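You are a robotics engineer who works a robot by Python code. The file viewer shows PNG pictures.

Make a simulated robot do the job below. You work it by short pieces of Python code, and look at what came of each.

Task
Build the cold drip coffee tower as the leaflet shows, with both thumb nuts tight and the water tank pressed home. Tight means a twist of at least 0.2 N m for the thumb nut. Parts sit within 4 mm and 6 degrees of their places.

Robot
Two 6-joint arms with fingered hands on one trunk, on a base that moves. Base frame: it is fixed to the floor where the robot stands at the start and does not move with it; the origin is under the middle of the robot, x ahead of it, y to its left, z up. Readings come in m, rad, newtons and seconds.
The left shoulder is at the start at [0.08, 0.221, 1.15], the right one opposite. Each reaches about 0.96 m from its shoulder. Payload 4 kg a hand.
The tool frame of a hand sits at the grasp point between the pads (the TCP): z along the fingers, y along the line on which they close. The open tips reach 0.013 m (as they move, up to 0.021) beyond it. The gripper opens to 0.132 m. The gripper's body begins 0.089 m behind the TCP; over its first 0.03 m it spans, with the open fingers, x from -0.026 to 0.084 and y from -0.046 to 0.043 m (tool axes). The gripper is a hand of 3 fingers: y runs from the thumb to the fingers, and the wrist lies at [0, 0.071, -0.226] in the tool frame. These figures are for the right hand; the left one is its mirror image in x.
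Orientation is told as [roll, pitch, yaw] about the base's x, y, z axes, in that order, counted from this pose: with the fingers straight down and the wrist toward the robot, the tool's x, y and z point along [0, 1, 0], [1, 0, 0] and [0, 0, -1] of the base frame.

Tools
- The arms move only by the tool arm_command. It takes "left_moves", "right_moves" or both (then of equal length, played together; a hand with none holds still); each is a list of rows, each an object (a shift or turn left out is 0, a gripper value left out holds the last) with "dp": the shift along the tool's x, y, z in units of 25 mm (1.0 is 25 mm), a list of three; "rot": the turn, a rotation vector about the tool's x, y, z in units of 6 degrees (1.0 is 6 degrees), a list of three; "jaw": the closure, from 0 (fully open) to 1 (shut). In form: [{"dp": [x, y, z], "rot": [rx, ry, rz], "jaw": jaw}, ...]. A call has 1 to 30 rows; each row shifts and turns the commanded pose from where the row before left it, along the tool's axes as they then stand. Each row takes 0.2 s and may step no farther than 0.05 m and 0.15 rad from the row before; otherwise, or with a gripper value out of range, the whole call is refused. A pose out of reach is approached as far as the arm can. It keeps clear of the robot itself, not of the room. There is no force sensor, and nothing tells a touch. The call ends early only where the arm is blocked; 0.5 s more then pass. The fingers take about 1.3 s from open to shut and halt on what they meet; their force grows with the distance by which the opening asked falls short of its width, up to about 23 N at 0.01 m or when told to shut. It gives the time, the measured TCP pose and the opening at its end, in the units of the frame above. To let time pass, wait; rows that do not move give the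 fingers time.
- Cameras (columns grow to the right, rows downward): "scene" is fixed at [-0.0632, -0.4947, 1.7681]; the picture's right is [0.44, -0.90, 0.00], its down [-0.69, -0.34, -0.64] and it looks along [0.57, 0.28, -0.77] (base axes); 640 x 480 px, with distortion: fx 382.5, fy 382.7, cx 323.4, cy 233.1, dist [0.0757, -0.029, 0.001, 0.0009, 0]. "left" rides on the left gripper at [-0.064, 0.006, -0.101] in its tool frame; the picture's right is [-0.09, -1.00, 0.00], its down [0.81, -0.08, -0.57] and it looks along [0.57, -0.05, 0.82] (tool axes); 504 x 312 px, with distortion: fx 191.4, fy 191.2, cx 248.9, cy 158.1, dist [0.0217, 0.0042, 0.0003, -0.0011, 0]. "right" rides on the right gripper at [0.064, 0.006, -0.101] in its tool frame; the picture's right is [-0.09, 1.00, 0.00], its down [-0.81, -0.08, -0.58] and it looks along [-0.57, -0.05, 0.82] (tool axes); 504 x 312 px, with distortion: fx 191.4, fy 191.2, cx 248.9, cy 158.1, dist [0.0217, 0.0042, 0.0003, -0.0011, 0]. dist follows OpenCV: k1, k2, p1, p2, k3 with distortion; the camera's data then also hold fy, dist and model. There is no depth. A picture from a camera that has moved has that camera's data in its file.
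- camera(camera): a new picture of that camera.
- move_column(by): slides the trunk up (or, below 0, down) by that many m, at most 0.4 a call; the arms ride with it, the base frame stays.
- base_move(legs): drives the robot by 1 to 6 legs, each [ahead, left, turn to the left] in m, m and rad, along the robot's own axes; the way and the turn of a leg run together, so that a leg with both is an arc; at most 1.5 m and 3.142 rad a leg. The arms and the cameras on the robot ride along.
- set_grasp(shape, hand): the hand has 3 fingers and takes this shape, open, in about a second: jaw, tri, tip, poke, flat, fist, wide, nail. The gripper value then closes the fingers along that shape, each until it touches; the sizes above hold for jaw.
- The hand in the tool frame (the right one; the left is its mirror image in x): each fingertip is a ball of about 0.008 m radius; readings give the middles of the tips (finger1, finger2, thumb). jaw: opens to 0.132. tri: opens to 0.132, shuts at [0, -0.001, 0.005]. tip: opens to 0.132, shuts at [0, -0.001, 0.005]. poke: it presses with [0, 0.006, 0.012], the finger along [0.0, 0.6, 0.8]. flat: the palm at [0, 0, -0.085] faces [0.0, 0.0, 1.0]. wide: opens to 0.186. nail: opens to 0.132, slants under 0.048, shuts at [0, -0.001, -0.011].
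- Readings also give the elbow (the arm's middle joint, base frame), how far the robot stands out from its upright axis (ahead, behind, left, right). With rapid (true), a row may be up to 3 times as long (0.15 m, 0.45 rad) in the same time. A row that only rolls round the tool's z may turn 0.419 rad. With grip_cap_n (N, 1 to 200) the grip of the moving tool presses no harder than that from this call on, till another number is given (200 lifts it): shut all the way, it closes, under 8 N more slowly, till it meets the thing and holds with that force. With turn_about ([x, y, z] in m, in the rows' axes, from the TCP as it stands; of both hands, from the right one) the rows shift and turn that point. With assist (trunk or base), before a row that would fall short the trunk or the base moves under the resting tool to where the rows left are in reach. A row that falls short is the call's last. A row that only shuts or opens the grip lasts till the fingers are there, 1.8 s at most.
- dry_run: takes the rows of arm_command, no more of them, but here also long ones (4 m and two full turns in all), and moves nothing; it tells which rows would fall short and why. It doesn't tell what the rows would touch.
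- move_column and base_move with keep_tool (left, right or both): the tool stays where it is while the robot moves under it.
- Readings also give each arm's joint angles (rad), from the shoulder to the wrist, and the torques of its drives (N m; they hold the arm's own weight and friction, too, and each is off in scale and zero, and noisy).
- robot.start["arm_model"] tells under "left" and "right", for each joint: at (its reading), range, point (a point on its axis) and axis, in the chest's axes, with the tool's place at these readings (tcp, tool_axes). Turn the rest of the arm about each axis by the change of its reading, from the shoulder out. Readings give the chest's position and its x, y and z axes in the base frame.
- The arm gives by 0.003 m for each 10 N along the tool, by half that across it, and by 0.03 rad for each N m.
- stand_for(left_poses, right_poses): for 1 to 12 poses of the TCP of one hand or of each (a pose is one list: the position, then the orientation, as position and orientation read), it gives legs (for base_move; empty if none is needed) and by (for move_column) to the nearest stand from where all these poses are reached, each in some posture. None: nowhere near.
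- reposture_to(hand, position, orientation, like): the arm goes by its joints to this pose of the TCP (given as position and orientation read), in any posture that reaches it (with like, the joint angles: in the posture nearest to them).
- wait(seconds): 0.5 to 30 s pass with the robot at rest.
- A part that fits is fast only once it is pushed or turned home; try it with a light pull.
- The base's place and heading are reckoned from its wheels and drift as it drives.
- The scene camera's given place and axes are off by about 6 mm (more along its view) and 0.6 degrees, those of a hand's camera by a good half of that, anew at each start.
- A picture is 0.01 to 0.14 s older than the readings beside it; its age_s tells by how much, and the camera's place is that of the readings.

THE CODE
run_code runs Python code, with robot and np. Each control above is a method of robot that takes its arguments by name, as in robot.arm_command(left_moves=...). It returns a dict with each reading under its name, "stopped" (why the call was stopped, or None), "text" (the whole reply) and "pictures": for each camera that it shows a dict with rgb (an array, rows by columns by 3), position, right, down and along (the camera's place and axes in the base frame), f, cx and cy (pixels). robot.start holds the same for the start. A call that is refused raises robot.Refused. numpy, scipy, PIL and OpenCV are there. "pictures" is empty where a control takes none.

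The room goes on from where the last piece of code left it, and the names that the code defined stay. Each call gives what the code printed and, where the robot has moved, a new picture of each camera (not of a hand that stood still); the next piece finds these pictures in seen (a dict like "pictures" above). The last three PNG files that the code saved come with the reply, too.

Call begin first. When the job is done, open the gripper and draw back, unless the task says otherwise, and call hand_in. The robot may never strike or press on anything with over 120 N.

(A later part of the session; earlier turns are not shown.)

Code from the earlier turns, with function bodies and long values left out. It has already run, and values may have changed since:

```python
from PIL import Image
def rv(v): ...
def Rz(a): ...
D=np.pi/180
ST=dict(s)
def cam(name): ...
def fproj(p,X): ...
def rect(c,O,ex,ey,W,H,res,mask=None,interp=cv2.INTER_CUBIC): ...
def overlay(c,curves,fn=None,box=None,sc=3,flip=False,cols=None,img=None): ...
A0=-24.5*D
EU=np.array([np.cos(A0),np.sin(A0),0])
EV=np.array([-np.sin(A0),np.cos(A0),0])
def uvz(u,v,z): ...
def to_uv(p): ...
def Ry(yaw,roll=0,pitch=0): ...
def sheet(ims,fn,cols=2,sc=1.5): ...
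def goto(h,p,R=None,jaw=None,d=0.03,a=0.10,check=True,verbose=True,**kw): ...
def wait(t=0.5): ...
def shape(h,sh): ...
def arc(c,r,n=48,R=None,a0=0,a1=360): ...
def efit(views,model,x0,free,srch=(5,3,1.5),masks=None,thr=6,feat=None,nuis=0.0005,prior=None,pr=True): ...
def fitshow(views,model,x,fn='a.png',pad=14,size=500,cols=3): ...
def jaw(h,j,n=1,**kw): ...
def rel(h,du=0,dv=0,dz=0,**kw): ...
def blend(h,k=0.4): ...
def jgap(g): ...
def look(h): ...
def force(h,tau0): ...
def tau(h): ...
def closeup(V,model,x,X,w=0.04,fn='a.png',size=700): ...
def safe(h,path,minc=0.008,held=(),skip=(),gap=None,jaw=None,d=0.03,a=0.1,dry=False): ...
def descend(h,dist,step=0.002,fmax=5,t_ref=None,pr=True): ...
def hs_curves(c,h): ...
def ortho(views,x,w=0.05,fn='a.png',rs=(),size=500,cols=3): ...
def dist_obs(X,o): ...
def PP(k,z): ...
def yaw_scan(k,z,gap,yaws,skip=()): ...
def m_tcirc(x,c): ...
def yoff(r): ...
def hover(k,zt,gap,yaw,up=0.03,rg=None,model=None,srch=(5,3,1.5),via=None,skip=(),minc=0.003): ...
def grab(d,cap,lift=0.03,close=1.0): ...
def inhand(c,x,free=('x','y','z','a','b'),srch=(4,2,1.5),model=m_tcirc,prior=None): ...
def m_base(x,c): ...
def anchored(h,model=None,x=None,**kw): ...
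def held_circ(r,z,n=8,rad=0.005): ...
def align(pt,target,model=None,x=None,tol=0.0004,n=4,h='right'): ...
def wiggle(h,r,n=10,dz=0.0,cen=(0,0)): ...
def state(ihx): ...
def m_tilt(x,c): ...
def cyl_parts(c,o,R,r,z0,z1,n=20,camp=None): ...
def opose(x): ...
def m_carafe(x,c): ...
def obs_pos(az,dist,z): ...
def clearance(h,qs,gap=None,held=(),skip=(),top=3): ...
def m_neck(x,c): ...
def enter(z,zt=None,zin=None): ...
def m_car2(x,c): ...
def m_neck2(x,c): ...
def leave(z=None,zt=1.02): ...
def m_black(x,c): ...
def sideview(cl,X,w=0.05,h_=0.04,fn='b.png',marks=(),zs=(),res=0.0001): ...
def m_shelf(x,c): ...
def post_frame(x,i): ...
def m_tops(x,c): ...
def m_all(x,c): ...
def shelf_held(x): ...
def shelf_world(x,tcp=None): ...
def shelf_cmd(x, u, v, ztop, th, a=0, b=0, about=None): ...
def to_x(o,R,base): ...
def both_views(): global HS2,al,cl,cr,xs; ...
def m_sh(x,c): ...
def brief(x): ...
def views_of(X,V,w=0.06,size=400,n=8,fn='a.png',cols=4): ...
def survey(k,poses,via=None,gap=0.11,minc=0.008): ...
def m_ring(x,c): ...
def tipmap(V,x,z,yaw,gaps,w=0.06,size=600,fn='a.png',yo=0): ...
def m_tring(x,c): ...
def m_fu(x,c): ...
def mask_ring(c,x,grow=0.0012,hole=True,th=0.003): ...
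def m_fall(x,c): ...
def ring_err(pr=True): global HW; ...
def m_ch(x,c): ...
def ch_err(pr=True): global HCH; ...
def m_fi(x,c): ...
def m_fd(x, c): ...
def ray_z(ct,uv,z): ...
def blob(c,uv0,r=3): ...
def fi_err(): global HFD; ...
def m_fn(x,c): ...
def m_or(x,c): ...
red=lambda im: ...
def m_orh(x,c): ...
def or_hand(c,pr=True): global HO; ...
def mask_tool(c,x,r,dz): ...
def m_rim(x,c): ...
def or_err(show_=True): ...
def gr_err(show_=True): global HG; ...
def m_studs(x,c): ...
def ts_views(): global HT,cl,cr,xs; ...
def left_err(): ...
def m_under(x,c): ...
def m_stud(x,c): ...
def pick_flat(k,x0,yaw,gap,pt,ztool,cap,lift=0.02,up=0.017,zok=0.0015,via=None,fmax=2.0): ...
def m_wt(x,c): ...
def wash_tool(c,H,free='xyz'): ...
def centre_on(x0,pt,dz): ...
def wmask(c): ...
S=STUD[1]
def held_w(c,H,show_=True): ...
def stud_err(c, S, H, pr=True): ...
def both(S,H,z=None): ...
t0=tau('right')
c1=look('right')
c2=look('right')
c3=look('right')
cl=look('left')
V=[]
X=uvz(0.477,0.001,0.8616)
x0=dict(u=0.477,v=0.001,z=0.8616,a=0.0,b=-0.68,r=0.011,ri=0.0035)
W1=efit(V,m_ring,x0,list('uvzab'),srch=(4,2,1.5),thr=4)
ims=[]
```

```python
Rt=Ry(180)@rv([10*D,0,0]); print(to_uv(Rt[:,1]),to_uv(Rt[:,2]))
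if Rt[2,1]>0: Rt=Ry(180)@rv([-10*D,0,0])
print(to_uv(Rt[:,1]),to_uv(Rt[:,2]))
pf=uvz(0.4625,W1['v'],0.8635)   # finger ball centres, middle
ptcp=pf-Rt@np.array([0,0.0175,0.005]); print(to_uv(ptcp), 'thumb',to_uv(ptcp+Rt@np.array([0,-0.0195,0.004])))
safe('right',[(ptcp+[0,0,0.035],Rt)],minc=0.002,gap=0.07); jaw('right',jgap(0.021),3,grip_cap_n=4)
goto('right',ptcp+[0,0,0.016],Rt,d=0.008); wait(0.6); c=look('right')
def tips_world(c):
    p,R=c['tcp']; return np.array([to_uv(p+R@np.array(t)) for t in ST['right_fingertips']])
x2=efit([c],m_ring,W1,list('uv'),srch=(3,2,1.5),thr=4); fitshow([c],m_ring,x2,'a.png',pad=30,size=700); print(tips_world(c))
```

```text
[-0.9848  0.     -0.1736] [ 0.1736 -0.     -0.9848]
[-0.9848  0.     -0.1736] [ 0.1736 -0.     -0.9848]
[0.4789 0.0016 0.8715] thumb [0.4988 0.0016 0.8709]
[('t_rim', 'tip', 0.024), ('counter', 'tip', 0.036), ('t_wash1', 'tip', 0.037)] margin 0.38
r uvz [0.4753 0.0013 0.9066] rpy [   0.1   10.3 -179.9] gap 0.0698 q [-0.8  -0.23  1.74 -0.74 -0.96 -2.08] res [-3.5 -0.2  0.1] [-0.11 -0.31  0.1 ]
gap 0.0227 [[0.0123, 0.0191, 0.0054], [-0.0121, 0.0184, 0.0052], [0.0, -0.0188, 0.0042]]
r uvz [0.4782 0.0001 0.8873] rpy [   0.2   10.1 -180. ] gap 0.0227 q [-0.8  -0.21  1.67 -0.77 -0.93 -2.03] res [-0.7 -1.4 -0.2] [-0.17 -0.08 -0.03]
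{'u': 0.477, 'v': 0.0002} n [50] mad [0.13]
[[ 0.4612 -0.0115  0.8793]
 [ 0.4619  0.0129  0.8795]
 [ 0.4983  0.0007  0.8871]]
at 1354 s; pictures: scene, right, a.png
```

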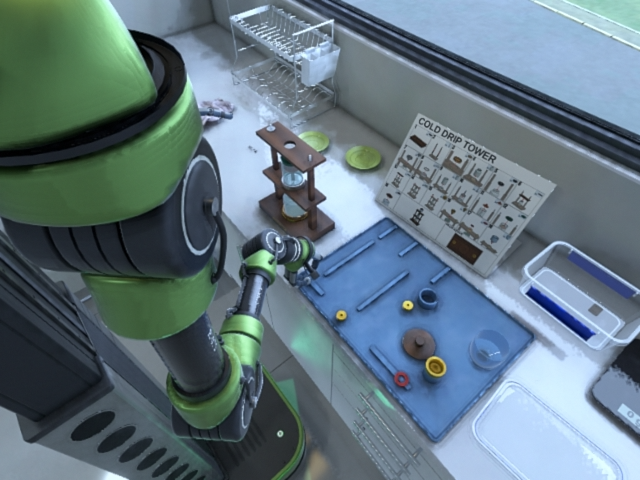

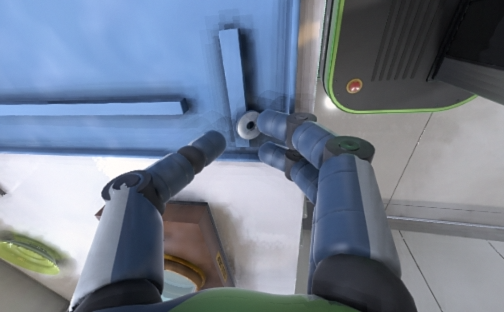

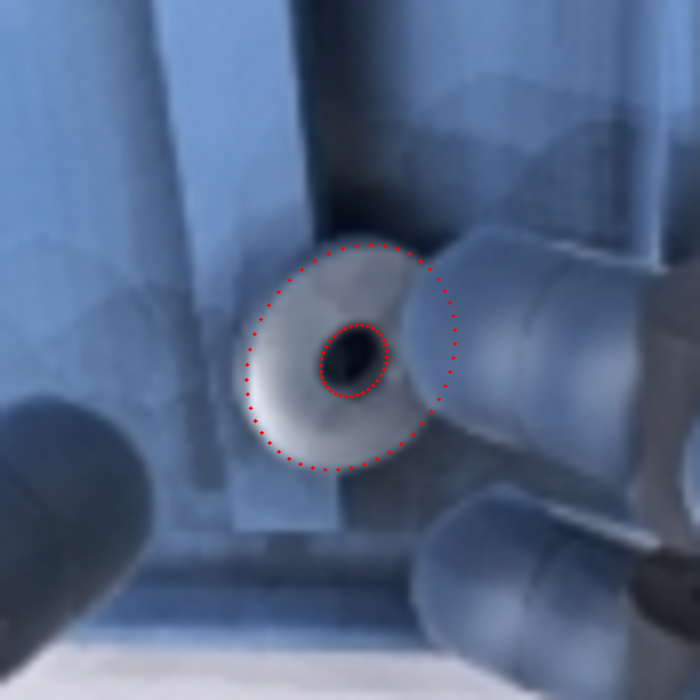

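```python
t0=tau('right'); rel('right',0.0005,-0.0004,0,verbose=False); ok=descend('right',0.008,0.004,2.5,t0); ok=ok and descend('right',0.008,0.002,2.5,t0); c1=look('right'); print(tips_world(c1))
x2=efit([c1],m_ring,x2,list('uv'),srch=(3,2,1.5),thr=4); fitshow([c1],m_ring,x2,'a.png',pad=30,size=700)
```

```text
down 4.0 z 0.8855 F [ 1.4  0.3 -2.1] res [1.2 0.5 2. ]
down 8.0 z 0.879 F [ 0.8  0.2 -1.9] res [ 0.9 -0.1 -0.5]
down 2.0 z 0.877 F [ 0.7  0.2 -1.5] res [ 1.5  1.2 -0.5]
down 4.0 z 0.876 F [ 0.5  0.3 -0.8] res [0.9 0.2 0.5]
down 6.0 z 0.8728 F [ 1.   0.3 -2.2] res [-0.1  0.3 -0.7]
down 8.0 z 0.8721 F [ 0.4 -0.  -1.6] res [0.3 0.8 0.6]
[[ 0.4619 -0.0107  0.863 ]
 [ 0.4618  0.0139  0.8628]
 [ 0.4982  0.0018  0.8704]]
{'u': 0.4758, 'v': 0.0014} n [50] mad [0.19]
at 1363 s; pictures: scene, right, a.png
```

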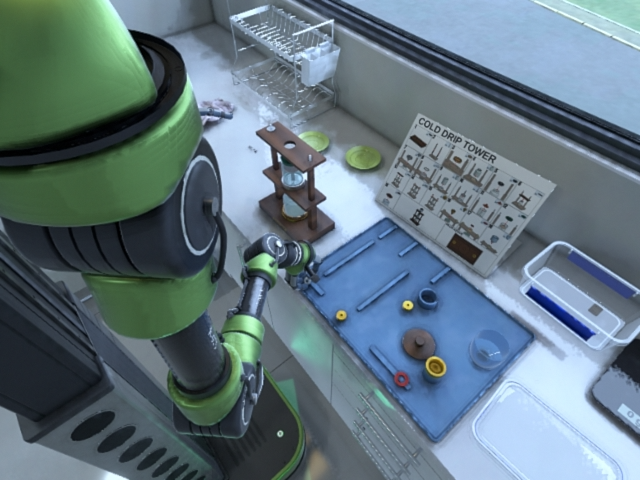

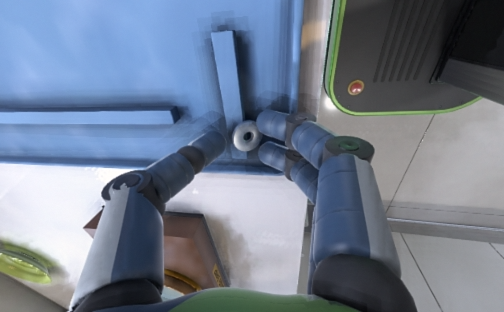

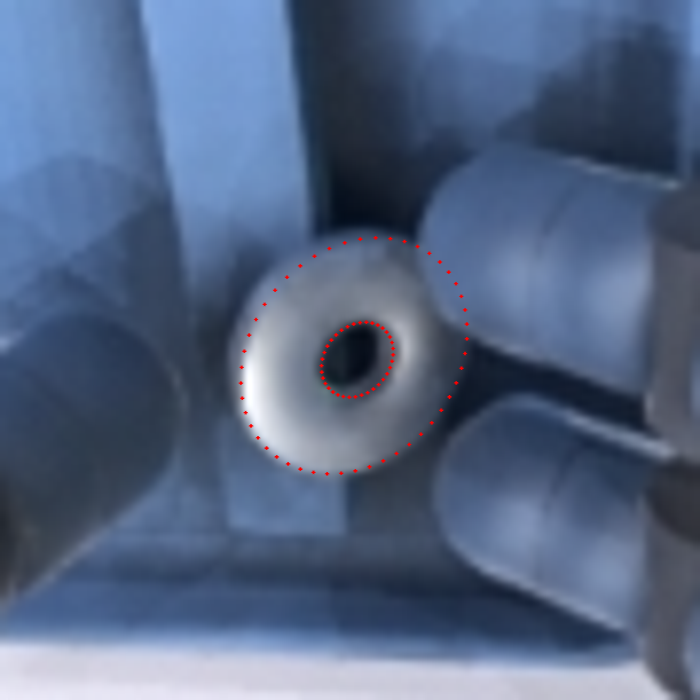

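```python
jaw('right',1.0,4,grip_cap_n=3); wait(0.5); c2=look('right'); print(force('right',t0))
rel('right',0,0,0.013,d=0.005); wait(0.8); c3=look('right'); print(ST['right_fingertips'])
sheet([c['rgb'][85:185,185:305] for c in(c1,c2,c3)],'b.png',3,5)
```

```text
gap 0.0095 [[0.0123, 0.0117, 0.005], [-0.0117, 0.0119, 0.0031], [0.0002, -0.0127, 0.0037]]
[ 2.3  0.1 -4.1]
r uvz [0.48   0.002  0.8832] rpy [   0.2   10.1 -180. ] gap 0.0 q [-0.8  -0.21  1.66 -0.77 -0.92 -2.02] res [ 0.6  0.9 -1.3] [-0.17 -0.08 -0.03]
[[0.0123, 0.0043, 0.0049], [-0.0121, 0.0054, 0.0041], [0.0003, -0.0052, 0.0039]]
at 1367 s; pictures: scene, right, b.png
```

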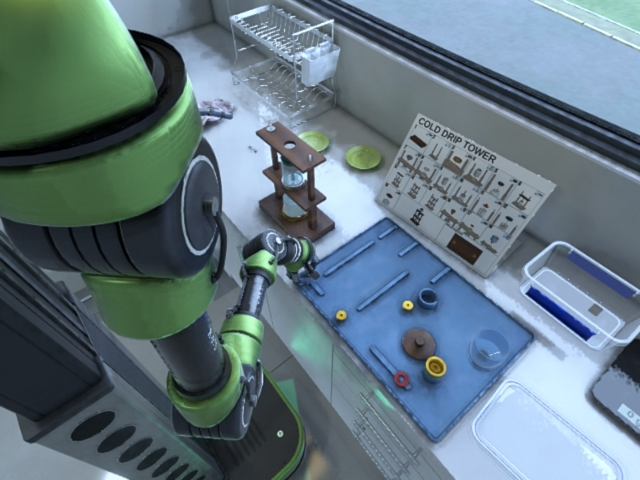

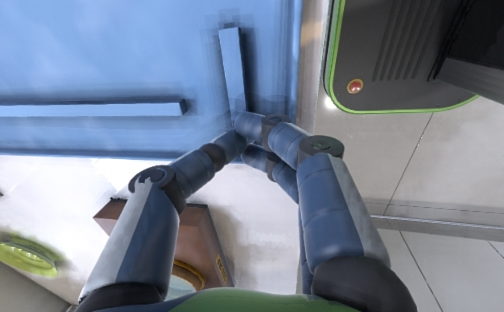

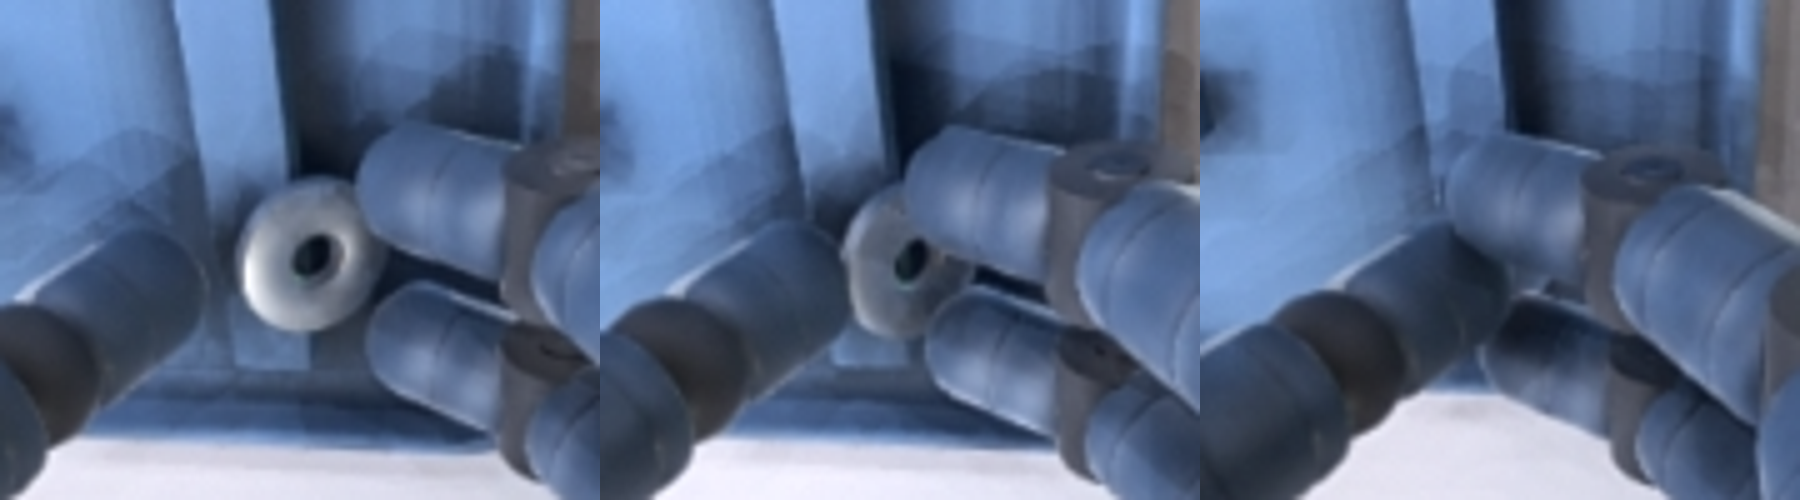

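```python
wait(0.5); c=look('right'); s=cam('scene'); print(ST['right_fingertips'])
Image.fromarray(c['rgb'][100:180,205:285]).resize((880,880),Image.BICUBIC).save('a.png')
Image.fromarray(s['rgb'][240:310,280:350]).resize((840,840),Image.BICUBIC).save('b.png')
```

```text
[[0.0123, 0.0043, 0.0049], [-0.0121, 0.0054, 0.0041], [0.0003, -0.0052, 0.0039]]
at 1367 s; pictures: scene, a.png, b.png
```

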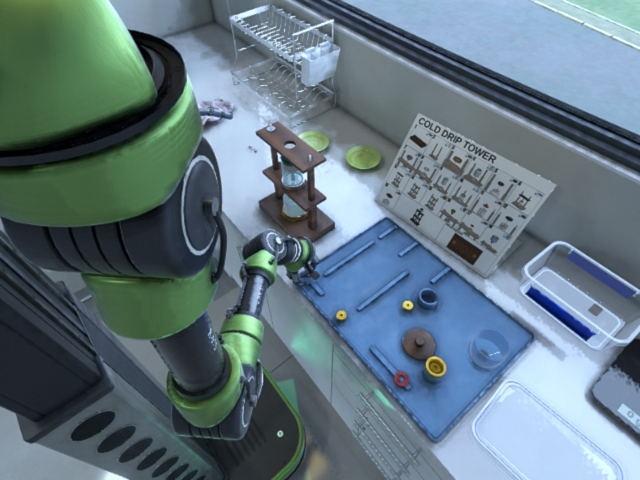

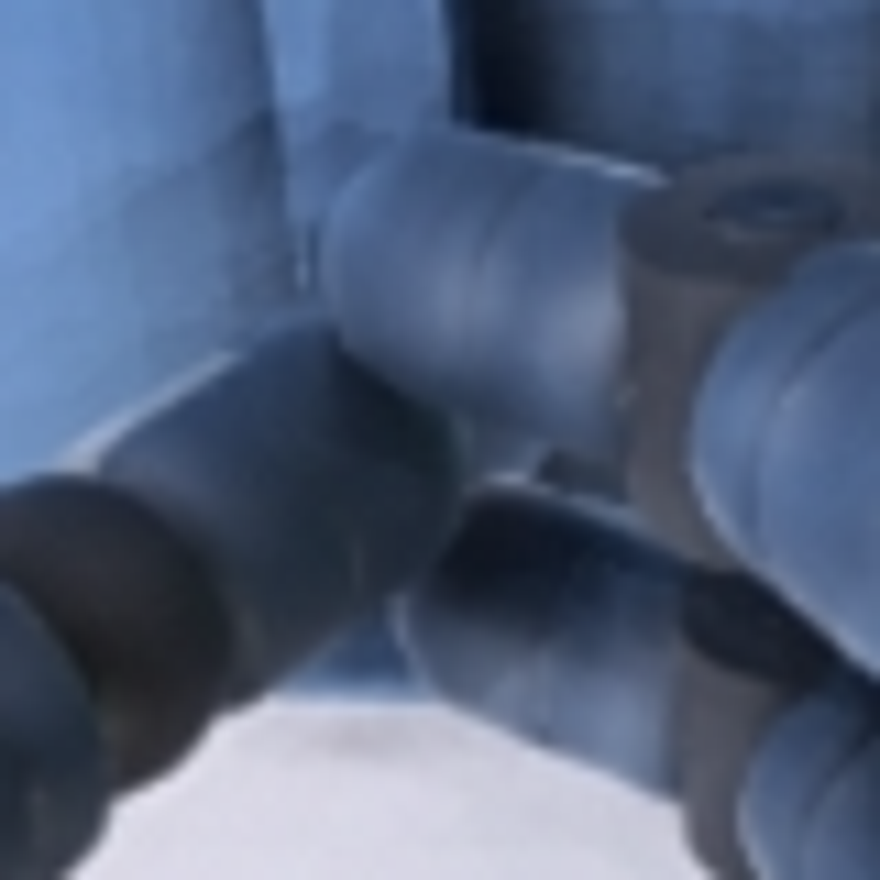

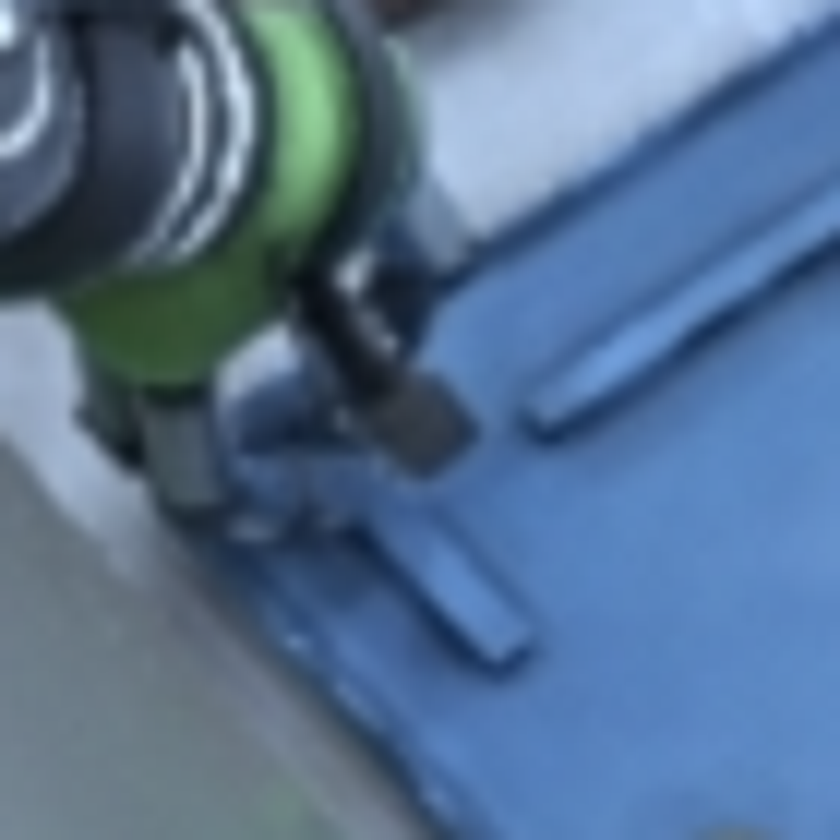

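```python
rel('right',0,0,0.006,d=0.006,verbose=False); rel('right',0.03,-0.025,0,d=0.01); wait(0.5); c=look('right'); print(ST['right_fingertips'])
Image.fromarray(c['rgb'][80:240,160:380]).resize((1320,960),Image.BICUBIC).save('a.png')
```

```text
r uvz [ 0.5102 -0.0226  0.8905] rpy [   0.1    9.9 -180. ] gap 0.0 q [-0.67 -0.2   1.67 -0.69 -0.85 -2.17] res [0.8 1.3 0. ] [-0.11  0.09 -0.02]
[[0.0123, 0.0043, 0.0049], [-0.0121, 0.0054, 0.0041], [0.0003, -0.0052, 0.0039]]
at 1370 s; pictures: scene, right, a.png
```

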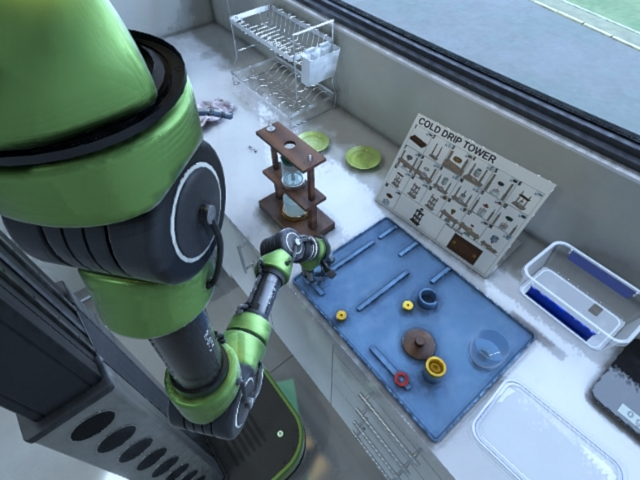

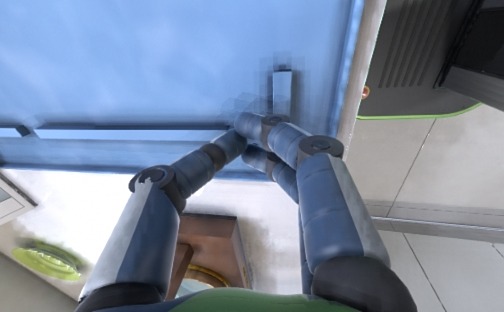

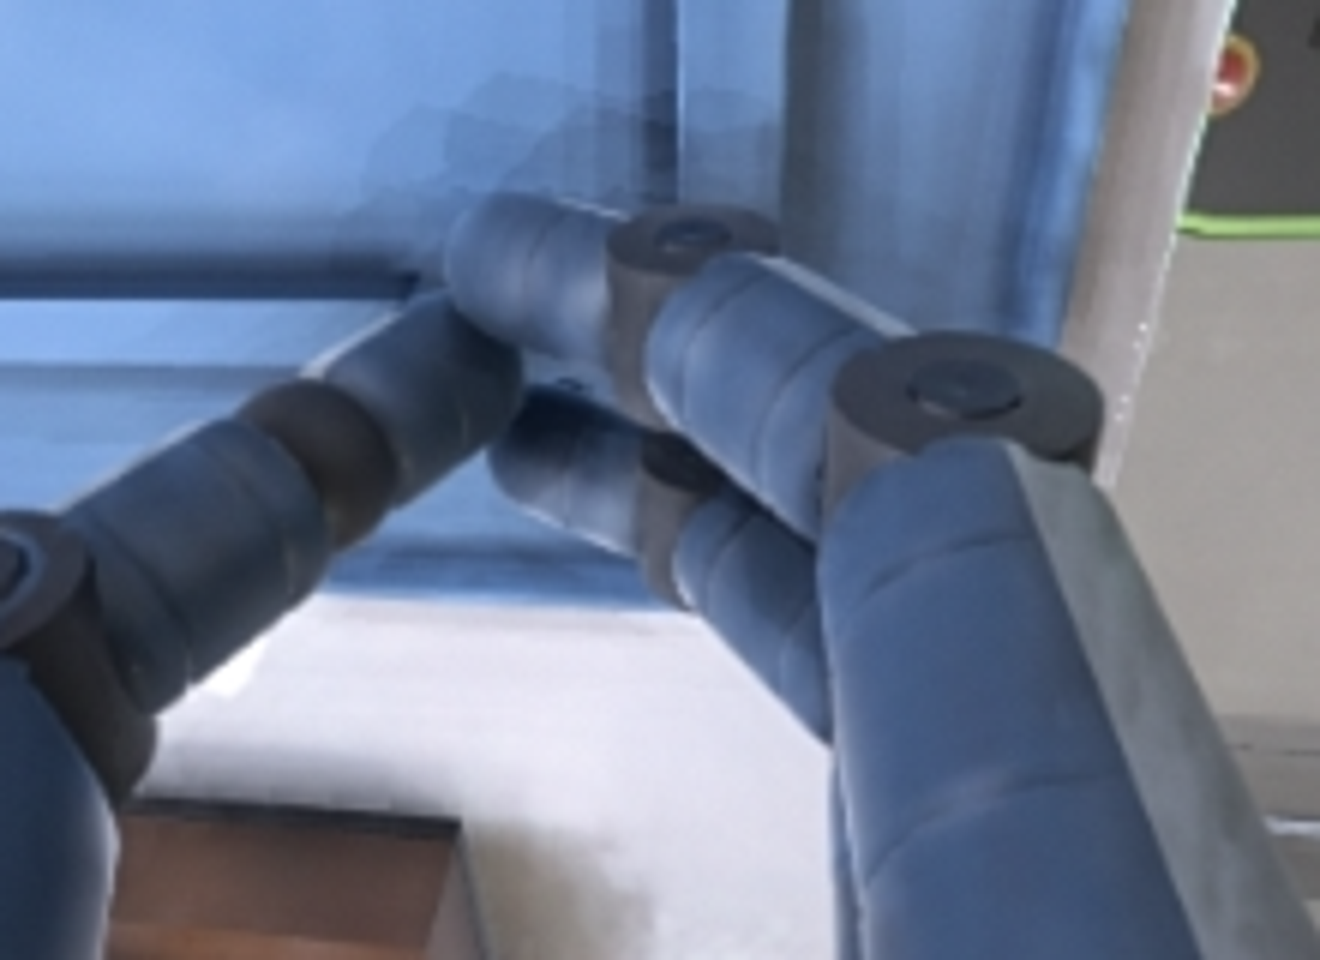

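```python
goto('right',uvz(0.555,-0.085,0.889),d=0.012); blend('right'); wait(0.5); c=look('right'); print(ST['right_fingertips']); s=cam('scene')
Image.fromarray(c['rgb'][80:240,160:380]).resize((1320,960),Image.BICUBIC).save('a.png')
Image.fromarray(s['rgb'][250:320,285:365]).resize((960,840),Image.BICUBIC).save('b.png')
```

```text
r uvz [ 0.5557 -0.0858  0.889 ] rpy [  0.1   9.9 179.9] gap 0.0 q [-0.41 -0.18  1.65 -0.5  -0.7  -2.47] res [ 0.7 -0.8  0. ] [-0.11  0.09 -0.13]
[[0.0123, 0.0043, 0.0049], [-0.0121, 0.0054, 0.0041], [0.0003, -0.0052, 0.0039]]
at 1372 s; pictures: scene, right, a.png, b.png
```

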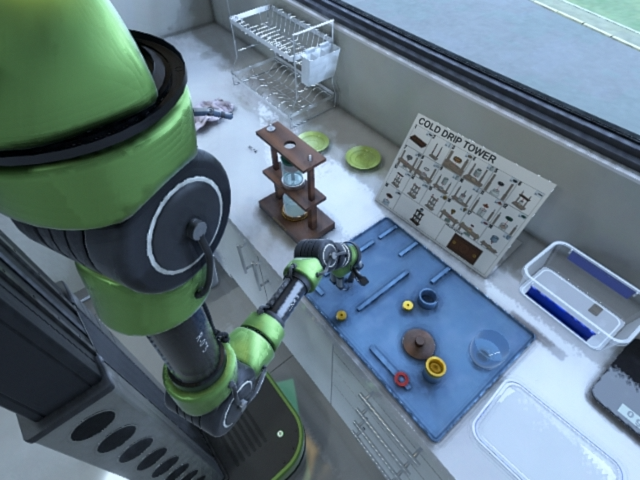

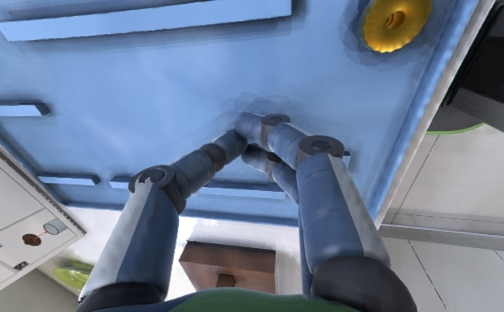

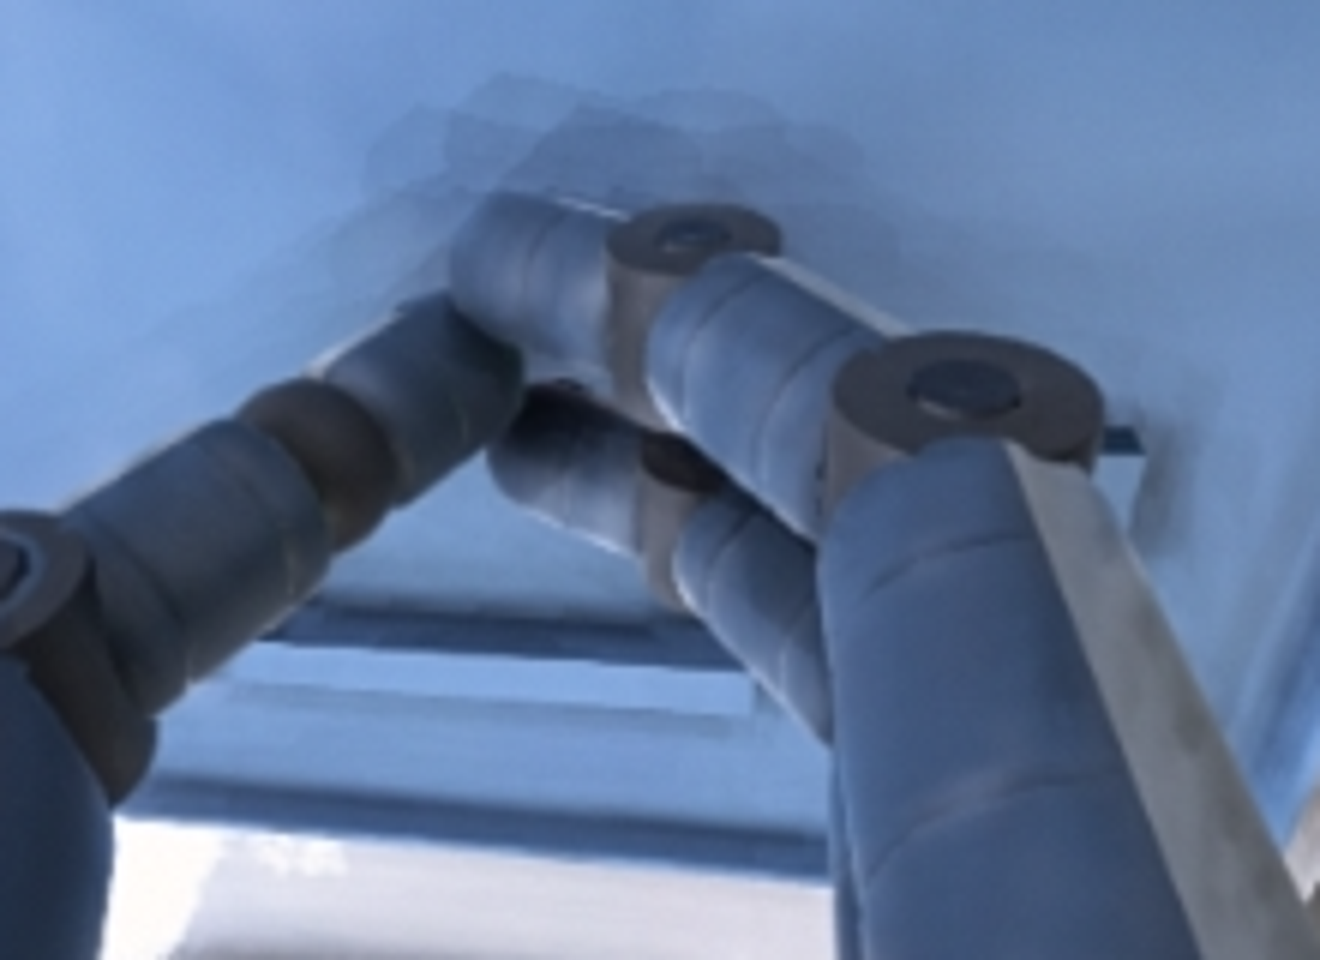

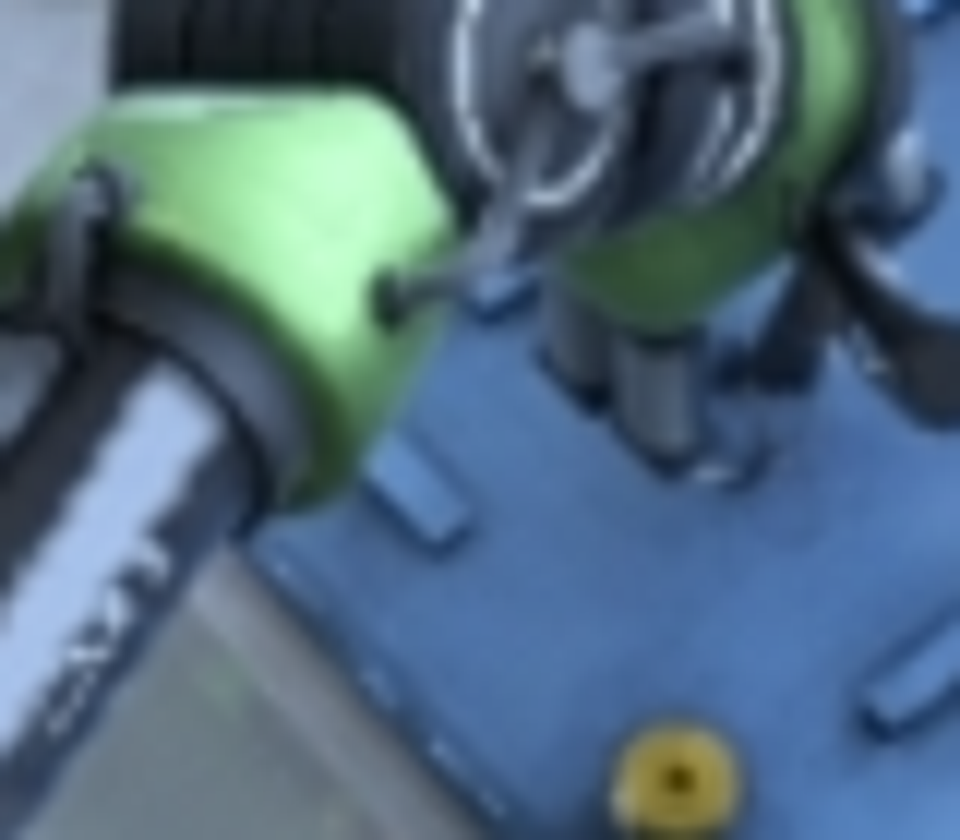

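```python
rel('right',0,0,-0.012,d=0.006); jaw('right',jgap(0.07),3); wait(0.5); c1=look('right')
safe('right',[(uvz(0.555,-0.085,0.91),Rt),(uvz(0.477,0,0.905),Ry(180))],gap=0.07,minc=0.004); wait(0.6); c2=look('right')
sheet([c['rgb'][60:220,160:340] for c in(c1,c2)],'b.png',2,4)
```

```text
r uvz [ 0.5548 -0.0839  0.8768] rpy [  0.1  10.  179.9] gap 0.0 q [-0.42 -0.17  1.6  -0.53 -0.67 -2.44] res [-0.4  1.4 -0.2] [-0.07 -0.06 -0.08]
gap 0.0695 [[0.012, 0.043, 0.0061], [-0.0112, 0.0418, 0.0051], [-0.0002, -0.0438, 0.0029]]
[('counter', 'tip', 0.023), ('t_rim', 'tip', 0.029), ('t_nut1', 'dip', 0.033)] margin 0.49
r uvz [0.4772 0.0006 0.906 ] rpy [  0.1   0.2 179.8] gap 0.0696 q [-0.72 -0.17  1.73 -0.52 -1.06 -2.28] res [0.2 0.6 1. ] [-0.06 -0.23 -0.17]
at 1377 s; pictures: scene, right, b.png
```

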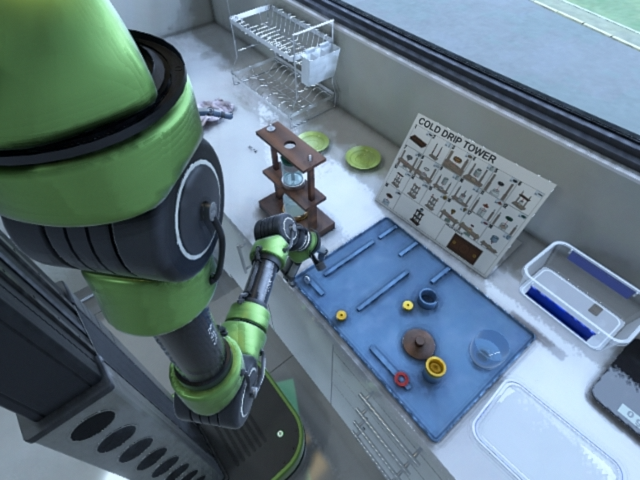

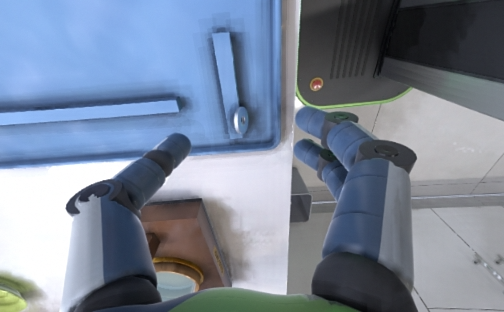

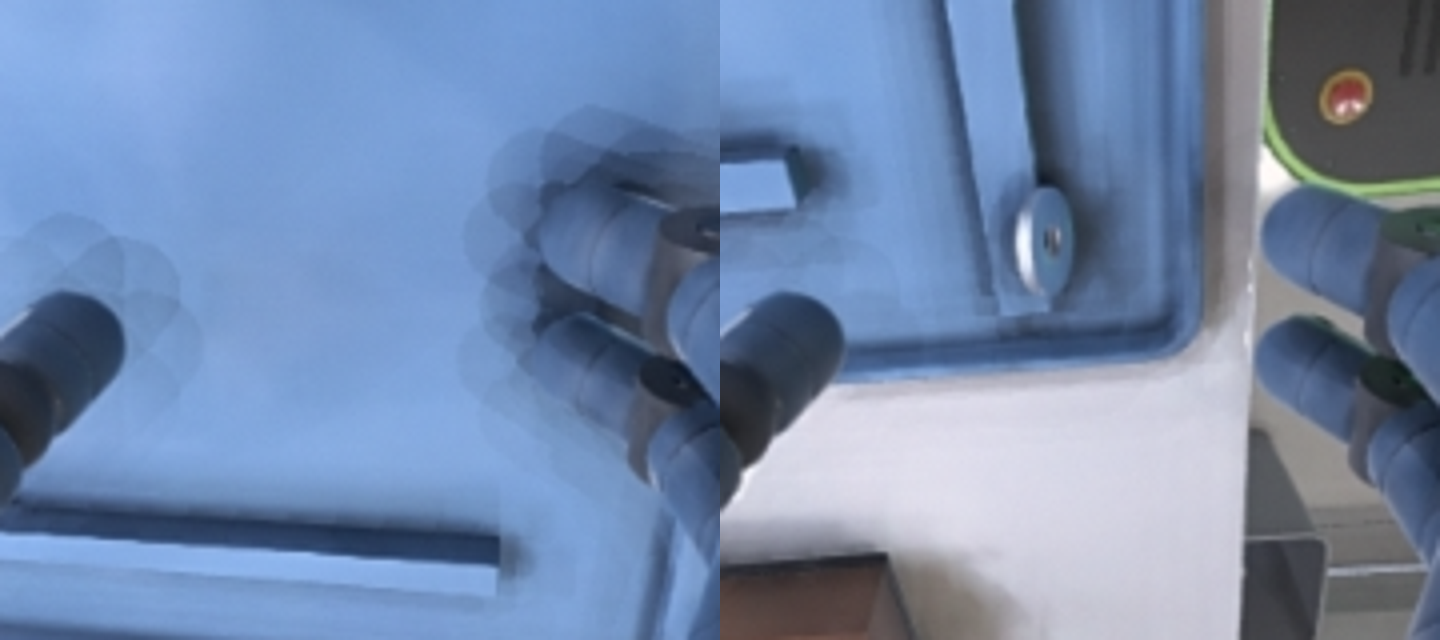

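```python
V=[c2]
for (u,v,z,yaw) in [(0.477,0.0,0.90,150),(0.485,0.0,0.90,120)]:
    safe('right',[(uvz(u,v,z),Ry(yaw))],jaw=jgap(0.07),gap=0.07,minc=0.004); wait(0.6); V.append(look('right'))
x0=dict(u=0.479,v=0.003,z=0.8645,a=0.0,b=-1.15,r=0.011,ri=0.0035)
W1=efit(V[1:],m_ring,x0,list('uvzab'),srch=(4,3,2,1.5),thr=4); fitshow(V,m_ring,W1,'a.png',pad=20)
```

```text
[('t_rim', 'tip', 0.024), ('t_wash1', 'tip', 0.034), ('counter', 'tip', 0.037)] margin 0.63
r uvz [0.4769 0.0007 0.8985] rpy [ -0.1   0.  150.1] gap 0.0696 q [-0.77 -0.08  1.62 -0.68 -1.37 -1.76] res [-0.1  0.7 -1.5] [ 0.1  -0.06  0.09]
[('t_rim', 'tip', 0.024), ('t_wash1', 'tip', 0.035), ('counter', 'tip', 0.036)] margin 0.32
r uvz [0.4864 0.001  0.9   ] rpy [  0.2  -0.1 119.7] gap 0.0696 q [-0.76  0.04  1.5  -0.68 -1.7  -1.37] res [1.4 1.  0. ] [ 0.01  0.21 -0.27]
{'u': 0.4769, 'v': 0.0015, 'z': 0.8666, 'a': 0.1159, 'b': -1.0941} n [73, 70] mad [0.14, 0.18]
at 1382 s; pictures: scene, right, a.png
```

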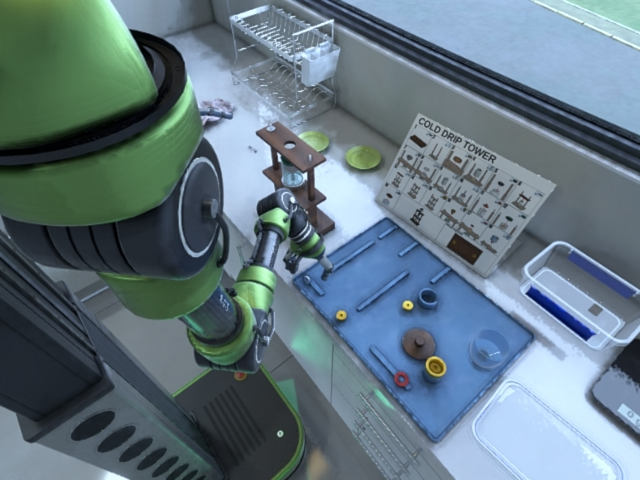

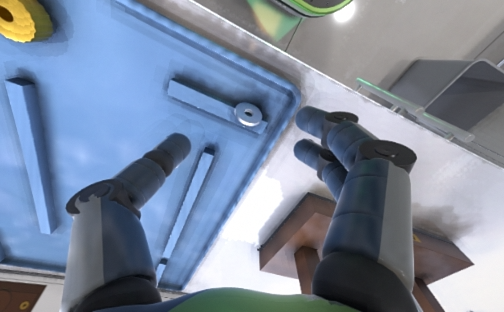

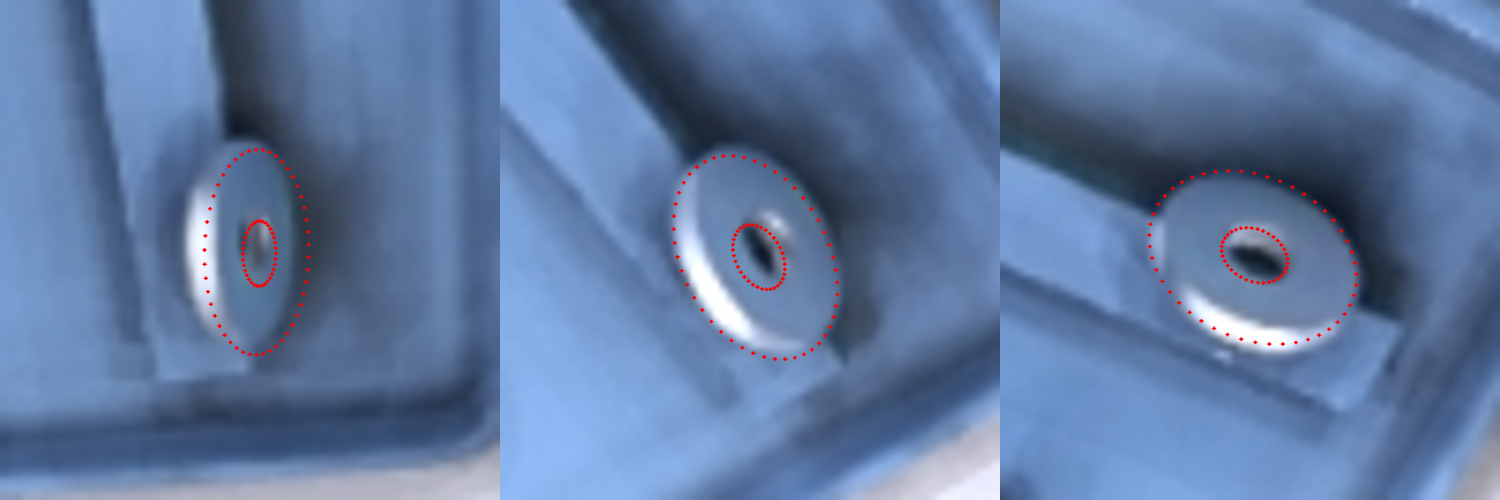

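```python
R=Ry(180); ptcp=uvz(0.4795,0.0015,0.8738)
safe('right',[(ptcp+[0,0,0.035],R)],minc=0.002,gap=0.07); jaw('right',jgap(0.021),3,grip_cap_n=3)
goto('right',ptcp+[0,0,0.014],R,d=0.008); wait(0.6); c=look('right'); print(tips_world(c))
def m_disc2(x,c):
    R=Rz(A0)@rv([0,0,x.get('th',0)])@rv([0,x['b'],0]); o=uvz(x['u'],x['v'],x['z']); out=[]
    for s_ in (1,-1):
        P,T=arc(o+s_*R[:,2]*x['t']/2,0.011,48,R); out.append((P,T))
    return out
x=dict(u=0.4795,v=0.0015,z=0.865,b=-1.25,t=0.0025)
closeup(V+[c],m_disc2,x,uvz(0.4795,0.0015,0.865),0.02,'a.png',450)
```

```text
[('t_rim', 'tip', 0.026), ('t_wash1', 'tip', 0.037), ('counter', 'tip', 0.038)] margin 0.38
r uvz [0.4794 0.0022 0.9105] rpy [   0.1   -0.5 -179.7] gap 0.0696 q [-0.71 -0.15  1.73 -0.49 -1.07 -2.31] res [-0.1  0.7  1.7] [-0.12  0.46  0.29]
gap 0.021 [[0.0119, 0.0194, 0.006], [-0.0123, 0.0196, 0.0048], [0.0, -0.0188, 0.0045]]
r uvz [0.4787 0.0011 0.887 ] rpy [   0.1   -0.5 -179.8] gap 0.0227 q [-0.71 -0.15  1.66 -0.51 -1.01 -2.27] res [-0.8 -0.4 -0.8] [-0.12  0.46  0.17]
[[ 0.4602 -0.0103  0.8821]
 [ 0.4597  0.0135  0.8827]
 [ 0.4997  0.0017  0.8841]]
at 1388 s; pictures: scene, right, a.png
```

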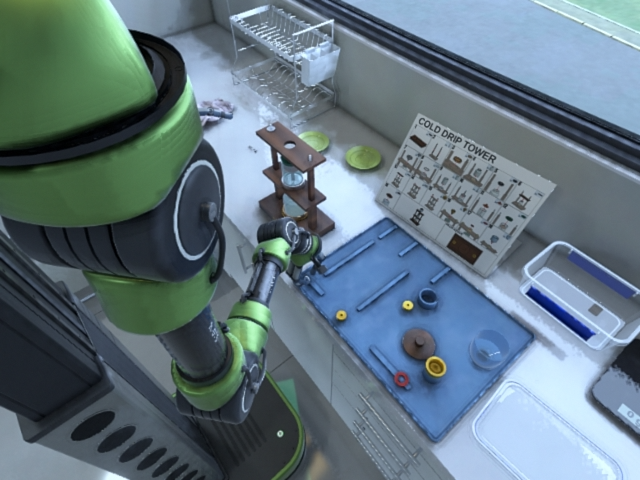

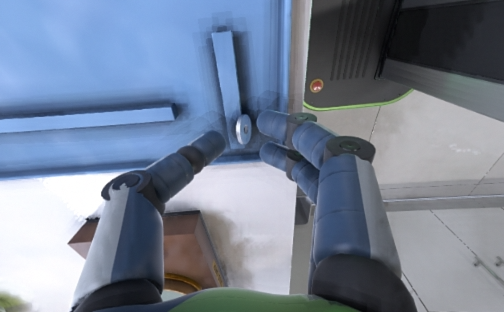

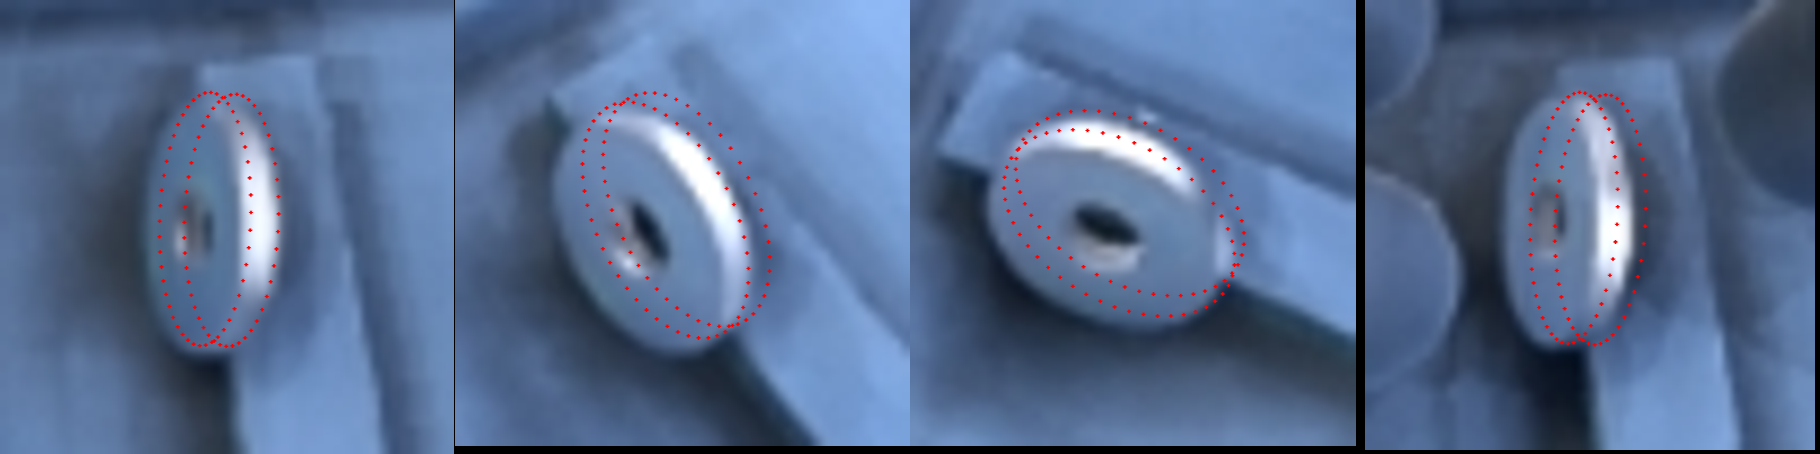

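```python
t0=tau('right'); rel('right',-0.0012,-0.0003,0,verbose=False); ok=descend('right',0.009,0.003,3,t0); ok=ok and descend('right',0.006,0.002,3,t0); c1=look('right'); print(tips_world(c1))
jaw('right',jgap(0.008),3,grip_cap_n=3); c2=look('right')
jaw('right',1.0,3,grip_cap_n=3); wait(0.5); c3=look('right'); print(force('right',t0))
sheet([c['rgb'][85:185,185:305] for c in(c1,c2,c3)],'b.png',3,5)
```

```text
down 3.0 z 0.8864 F [ 0.1  0.2 -0.4] res [-0.8 -0.4  1.6]
down 6.0 z 0.8817 F [ 0.2 -0.2 -1.3] res [-0.7 -0.  -0.1]
down 9.0 z 0.879 F [-0.2 -0.1  0.4] res [ 0.7 -0.9  0.2]
down 2.0 z 0.8777 F [-0.2  0.2  0.7] res [-0.7 -1.7  0.9]
down 4.0 z 0.8737 F [-0.1 -0.2 -0.1] res [ 0.6 -0.5 -1.1]
down 6.0 z 0.8732 F [ 0.2 -0.1 -0.6] res [ 0.2 -0.4  0.4]
[[ 0.4594 -0.0107  0.8677]
 [ 0.459   0.0131  0.8683]
 [ 0.4989  0.0013  0.8697]]
gap 0.0105 [[0.0112, 0.0119, 0.0051], [-0.0123, 0.012, 0.0052], [0.0002, -0.013, 0.0024]]
gap 0.0105 [[0.0112, 0.0119, 0.0051], [-0.0123, 0.012, 0.0052], [0.0002, -0.013, 0.0024]]
[-1.5 -0.1 -4.4]
at 1405 s; pictures: scene, right, b.png
```

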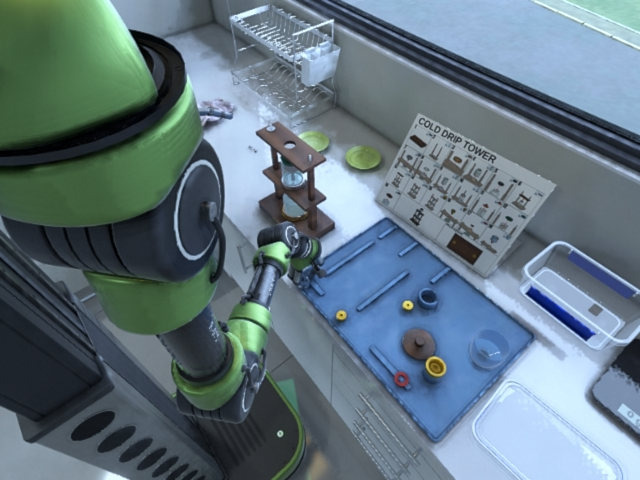

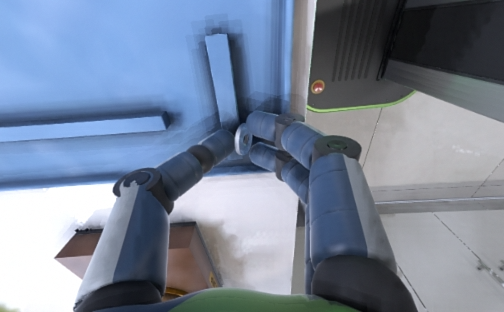

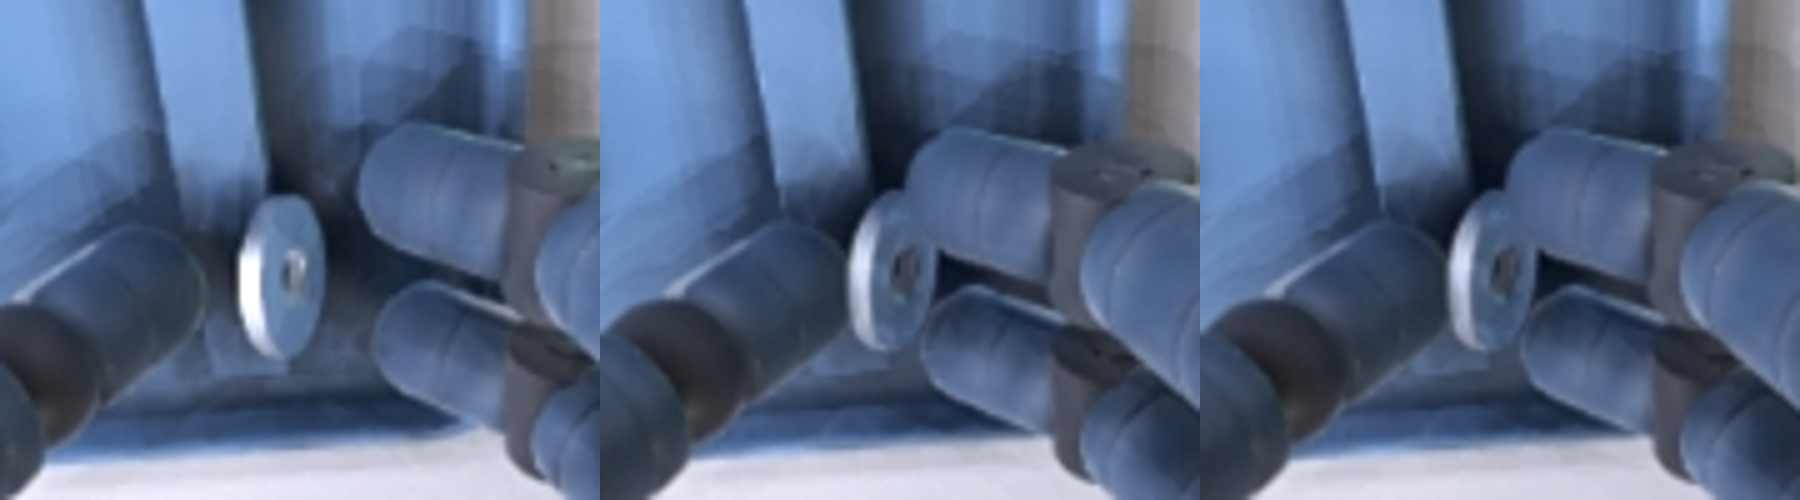

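```python
rel('right',0,0,0.002,d=0.001); wait(1.0); c1=look('right'); print(force('right',t0),ST['right_fingertips'])
jaw('right',1.0,3,grip_cap_n=4); wait(0.5); c2=look('right'); print(force('right',t0))
sheet([c['rgb'][85:185,185:305] for c in(c1,c2)],'b.png',2,6)
```

```text
r uvz [0.4784 0.0006 0.8743] rpy [   0.1   -0.5 -179.9] gap 0.0105 q [-0.71 -0.14  1.61 -0.52 -0.98 -2.24] res [ 0.1 -0.6 -0.5] [-0.11  0.46  0.06]
[-1.1 -0.4 -0.1] [[0.0112, 0.0119, 0.0051], [-0.0123, 0.012, 0.0052], [0.0002, -0.013, 0.0024]]
gap 0.0121 [[0.0121, 0.0109, 0.0036], [-0.0116, 0.0109, 0.0036], [-0.0005, -0.0118, 0.0022]]
[-1.4 -0.3  0.1]
at 1410 s; pictures: scene, b.png
```

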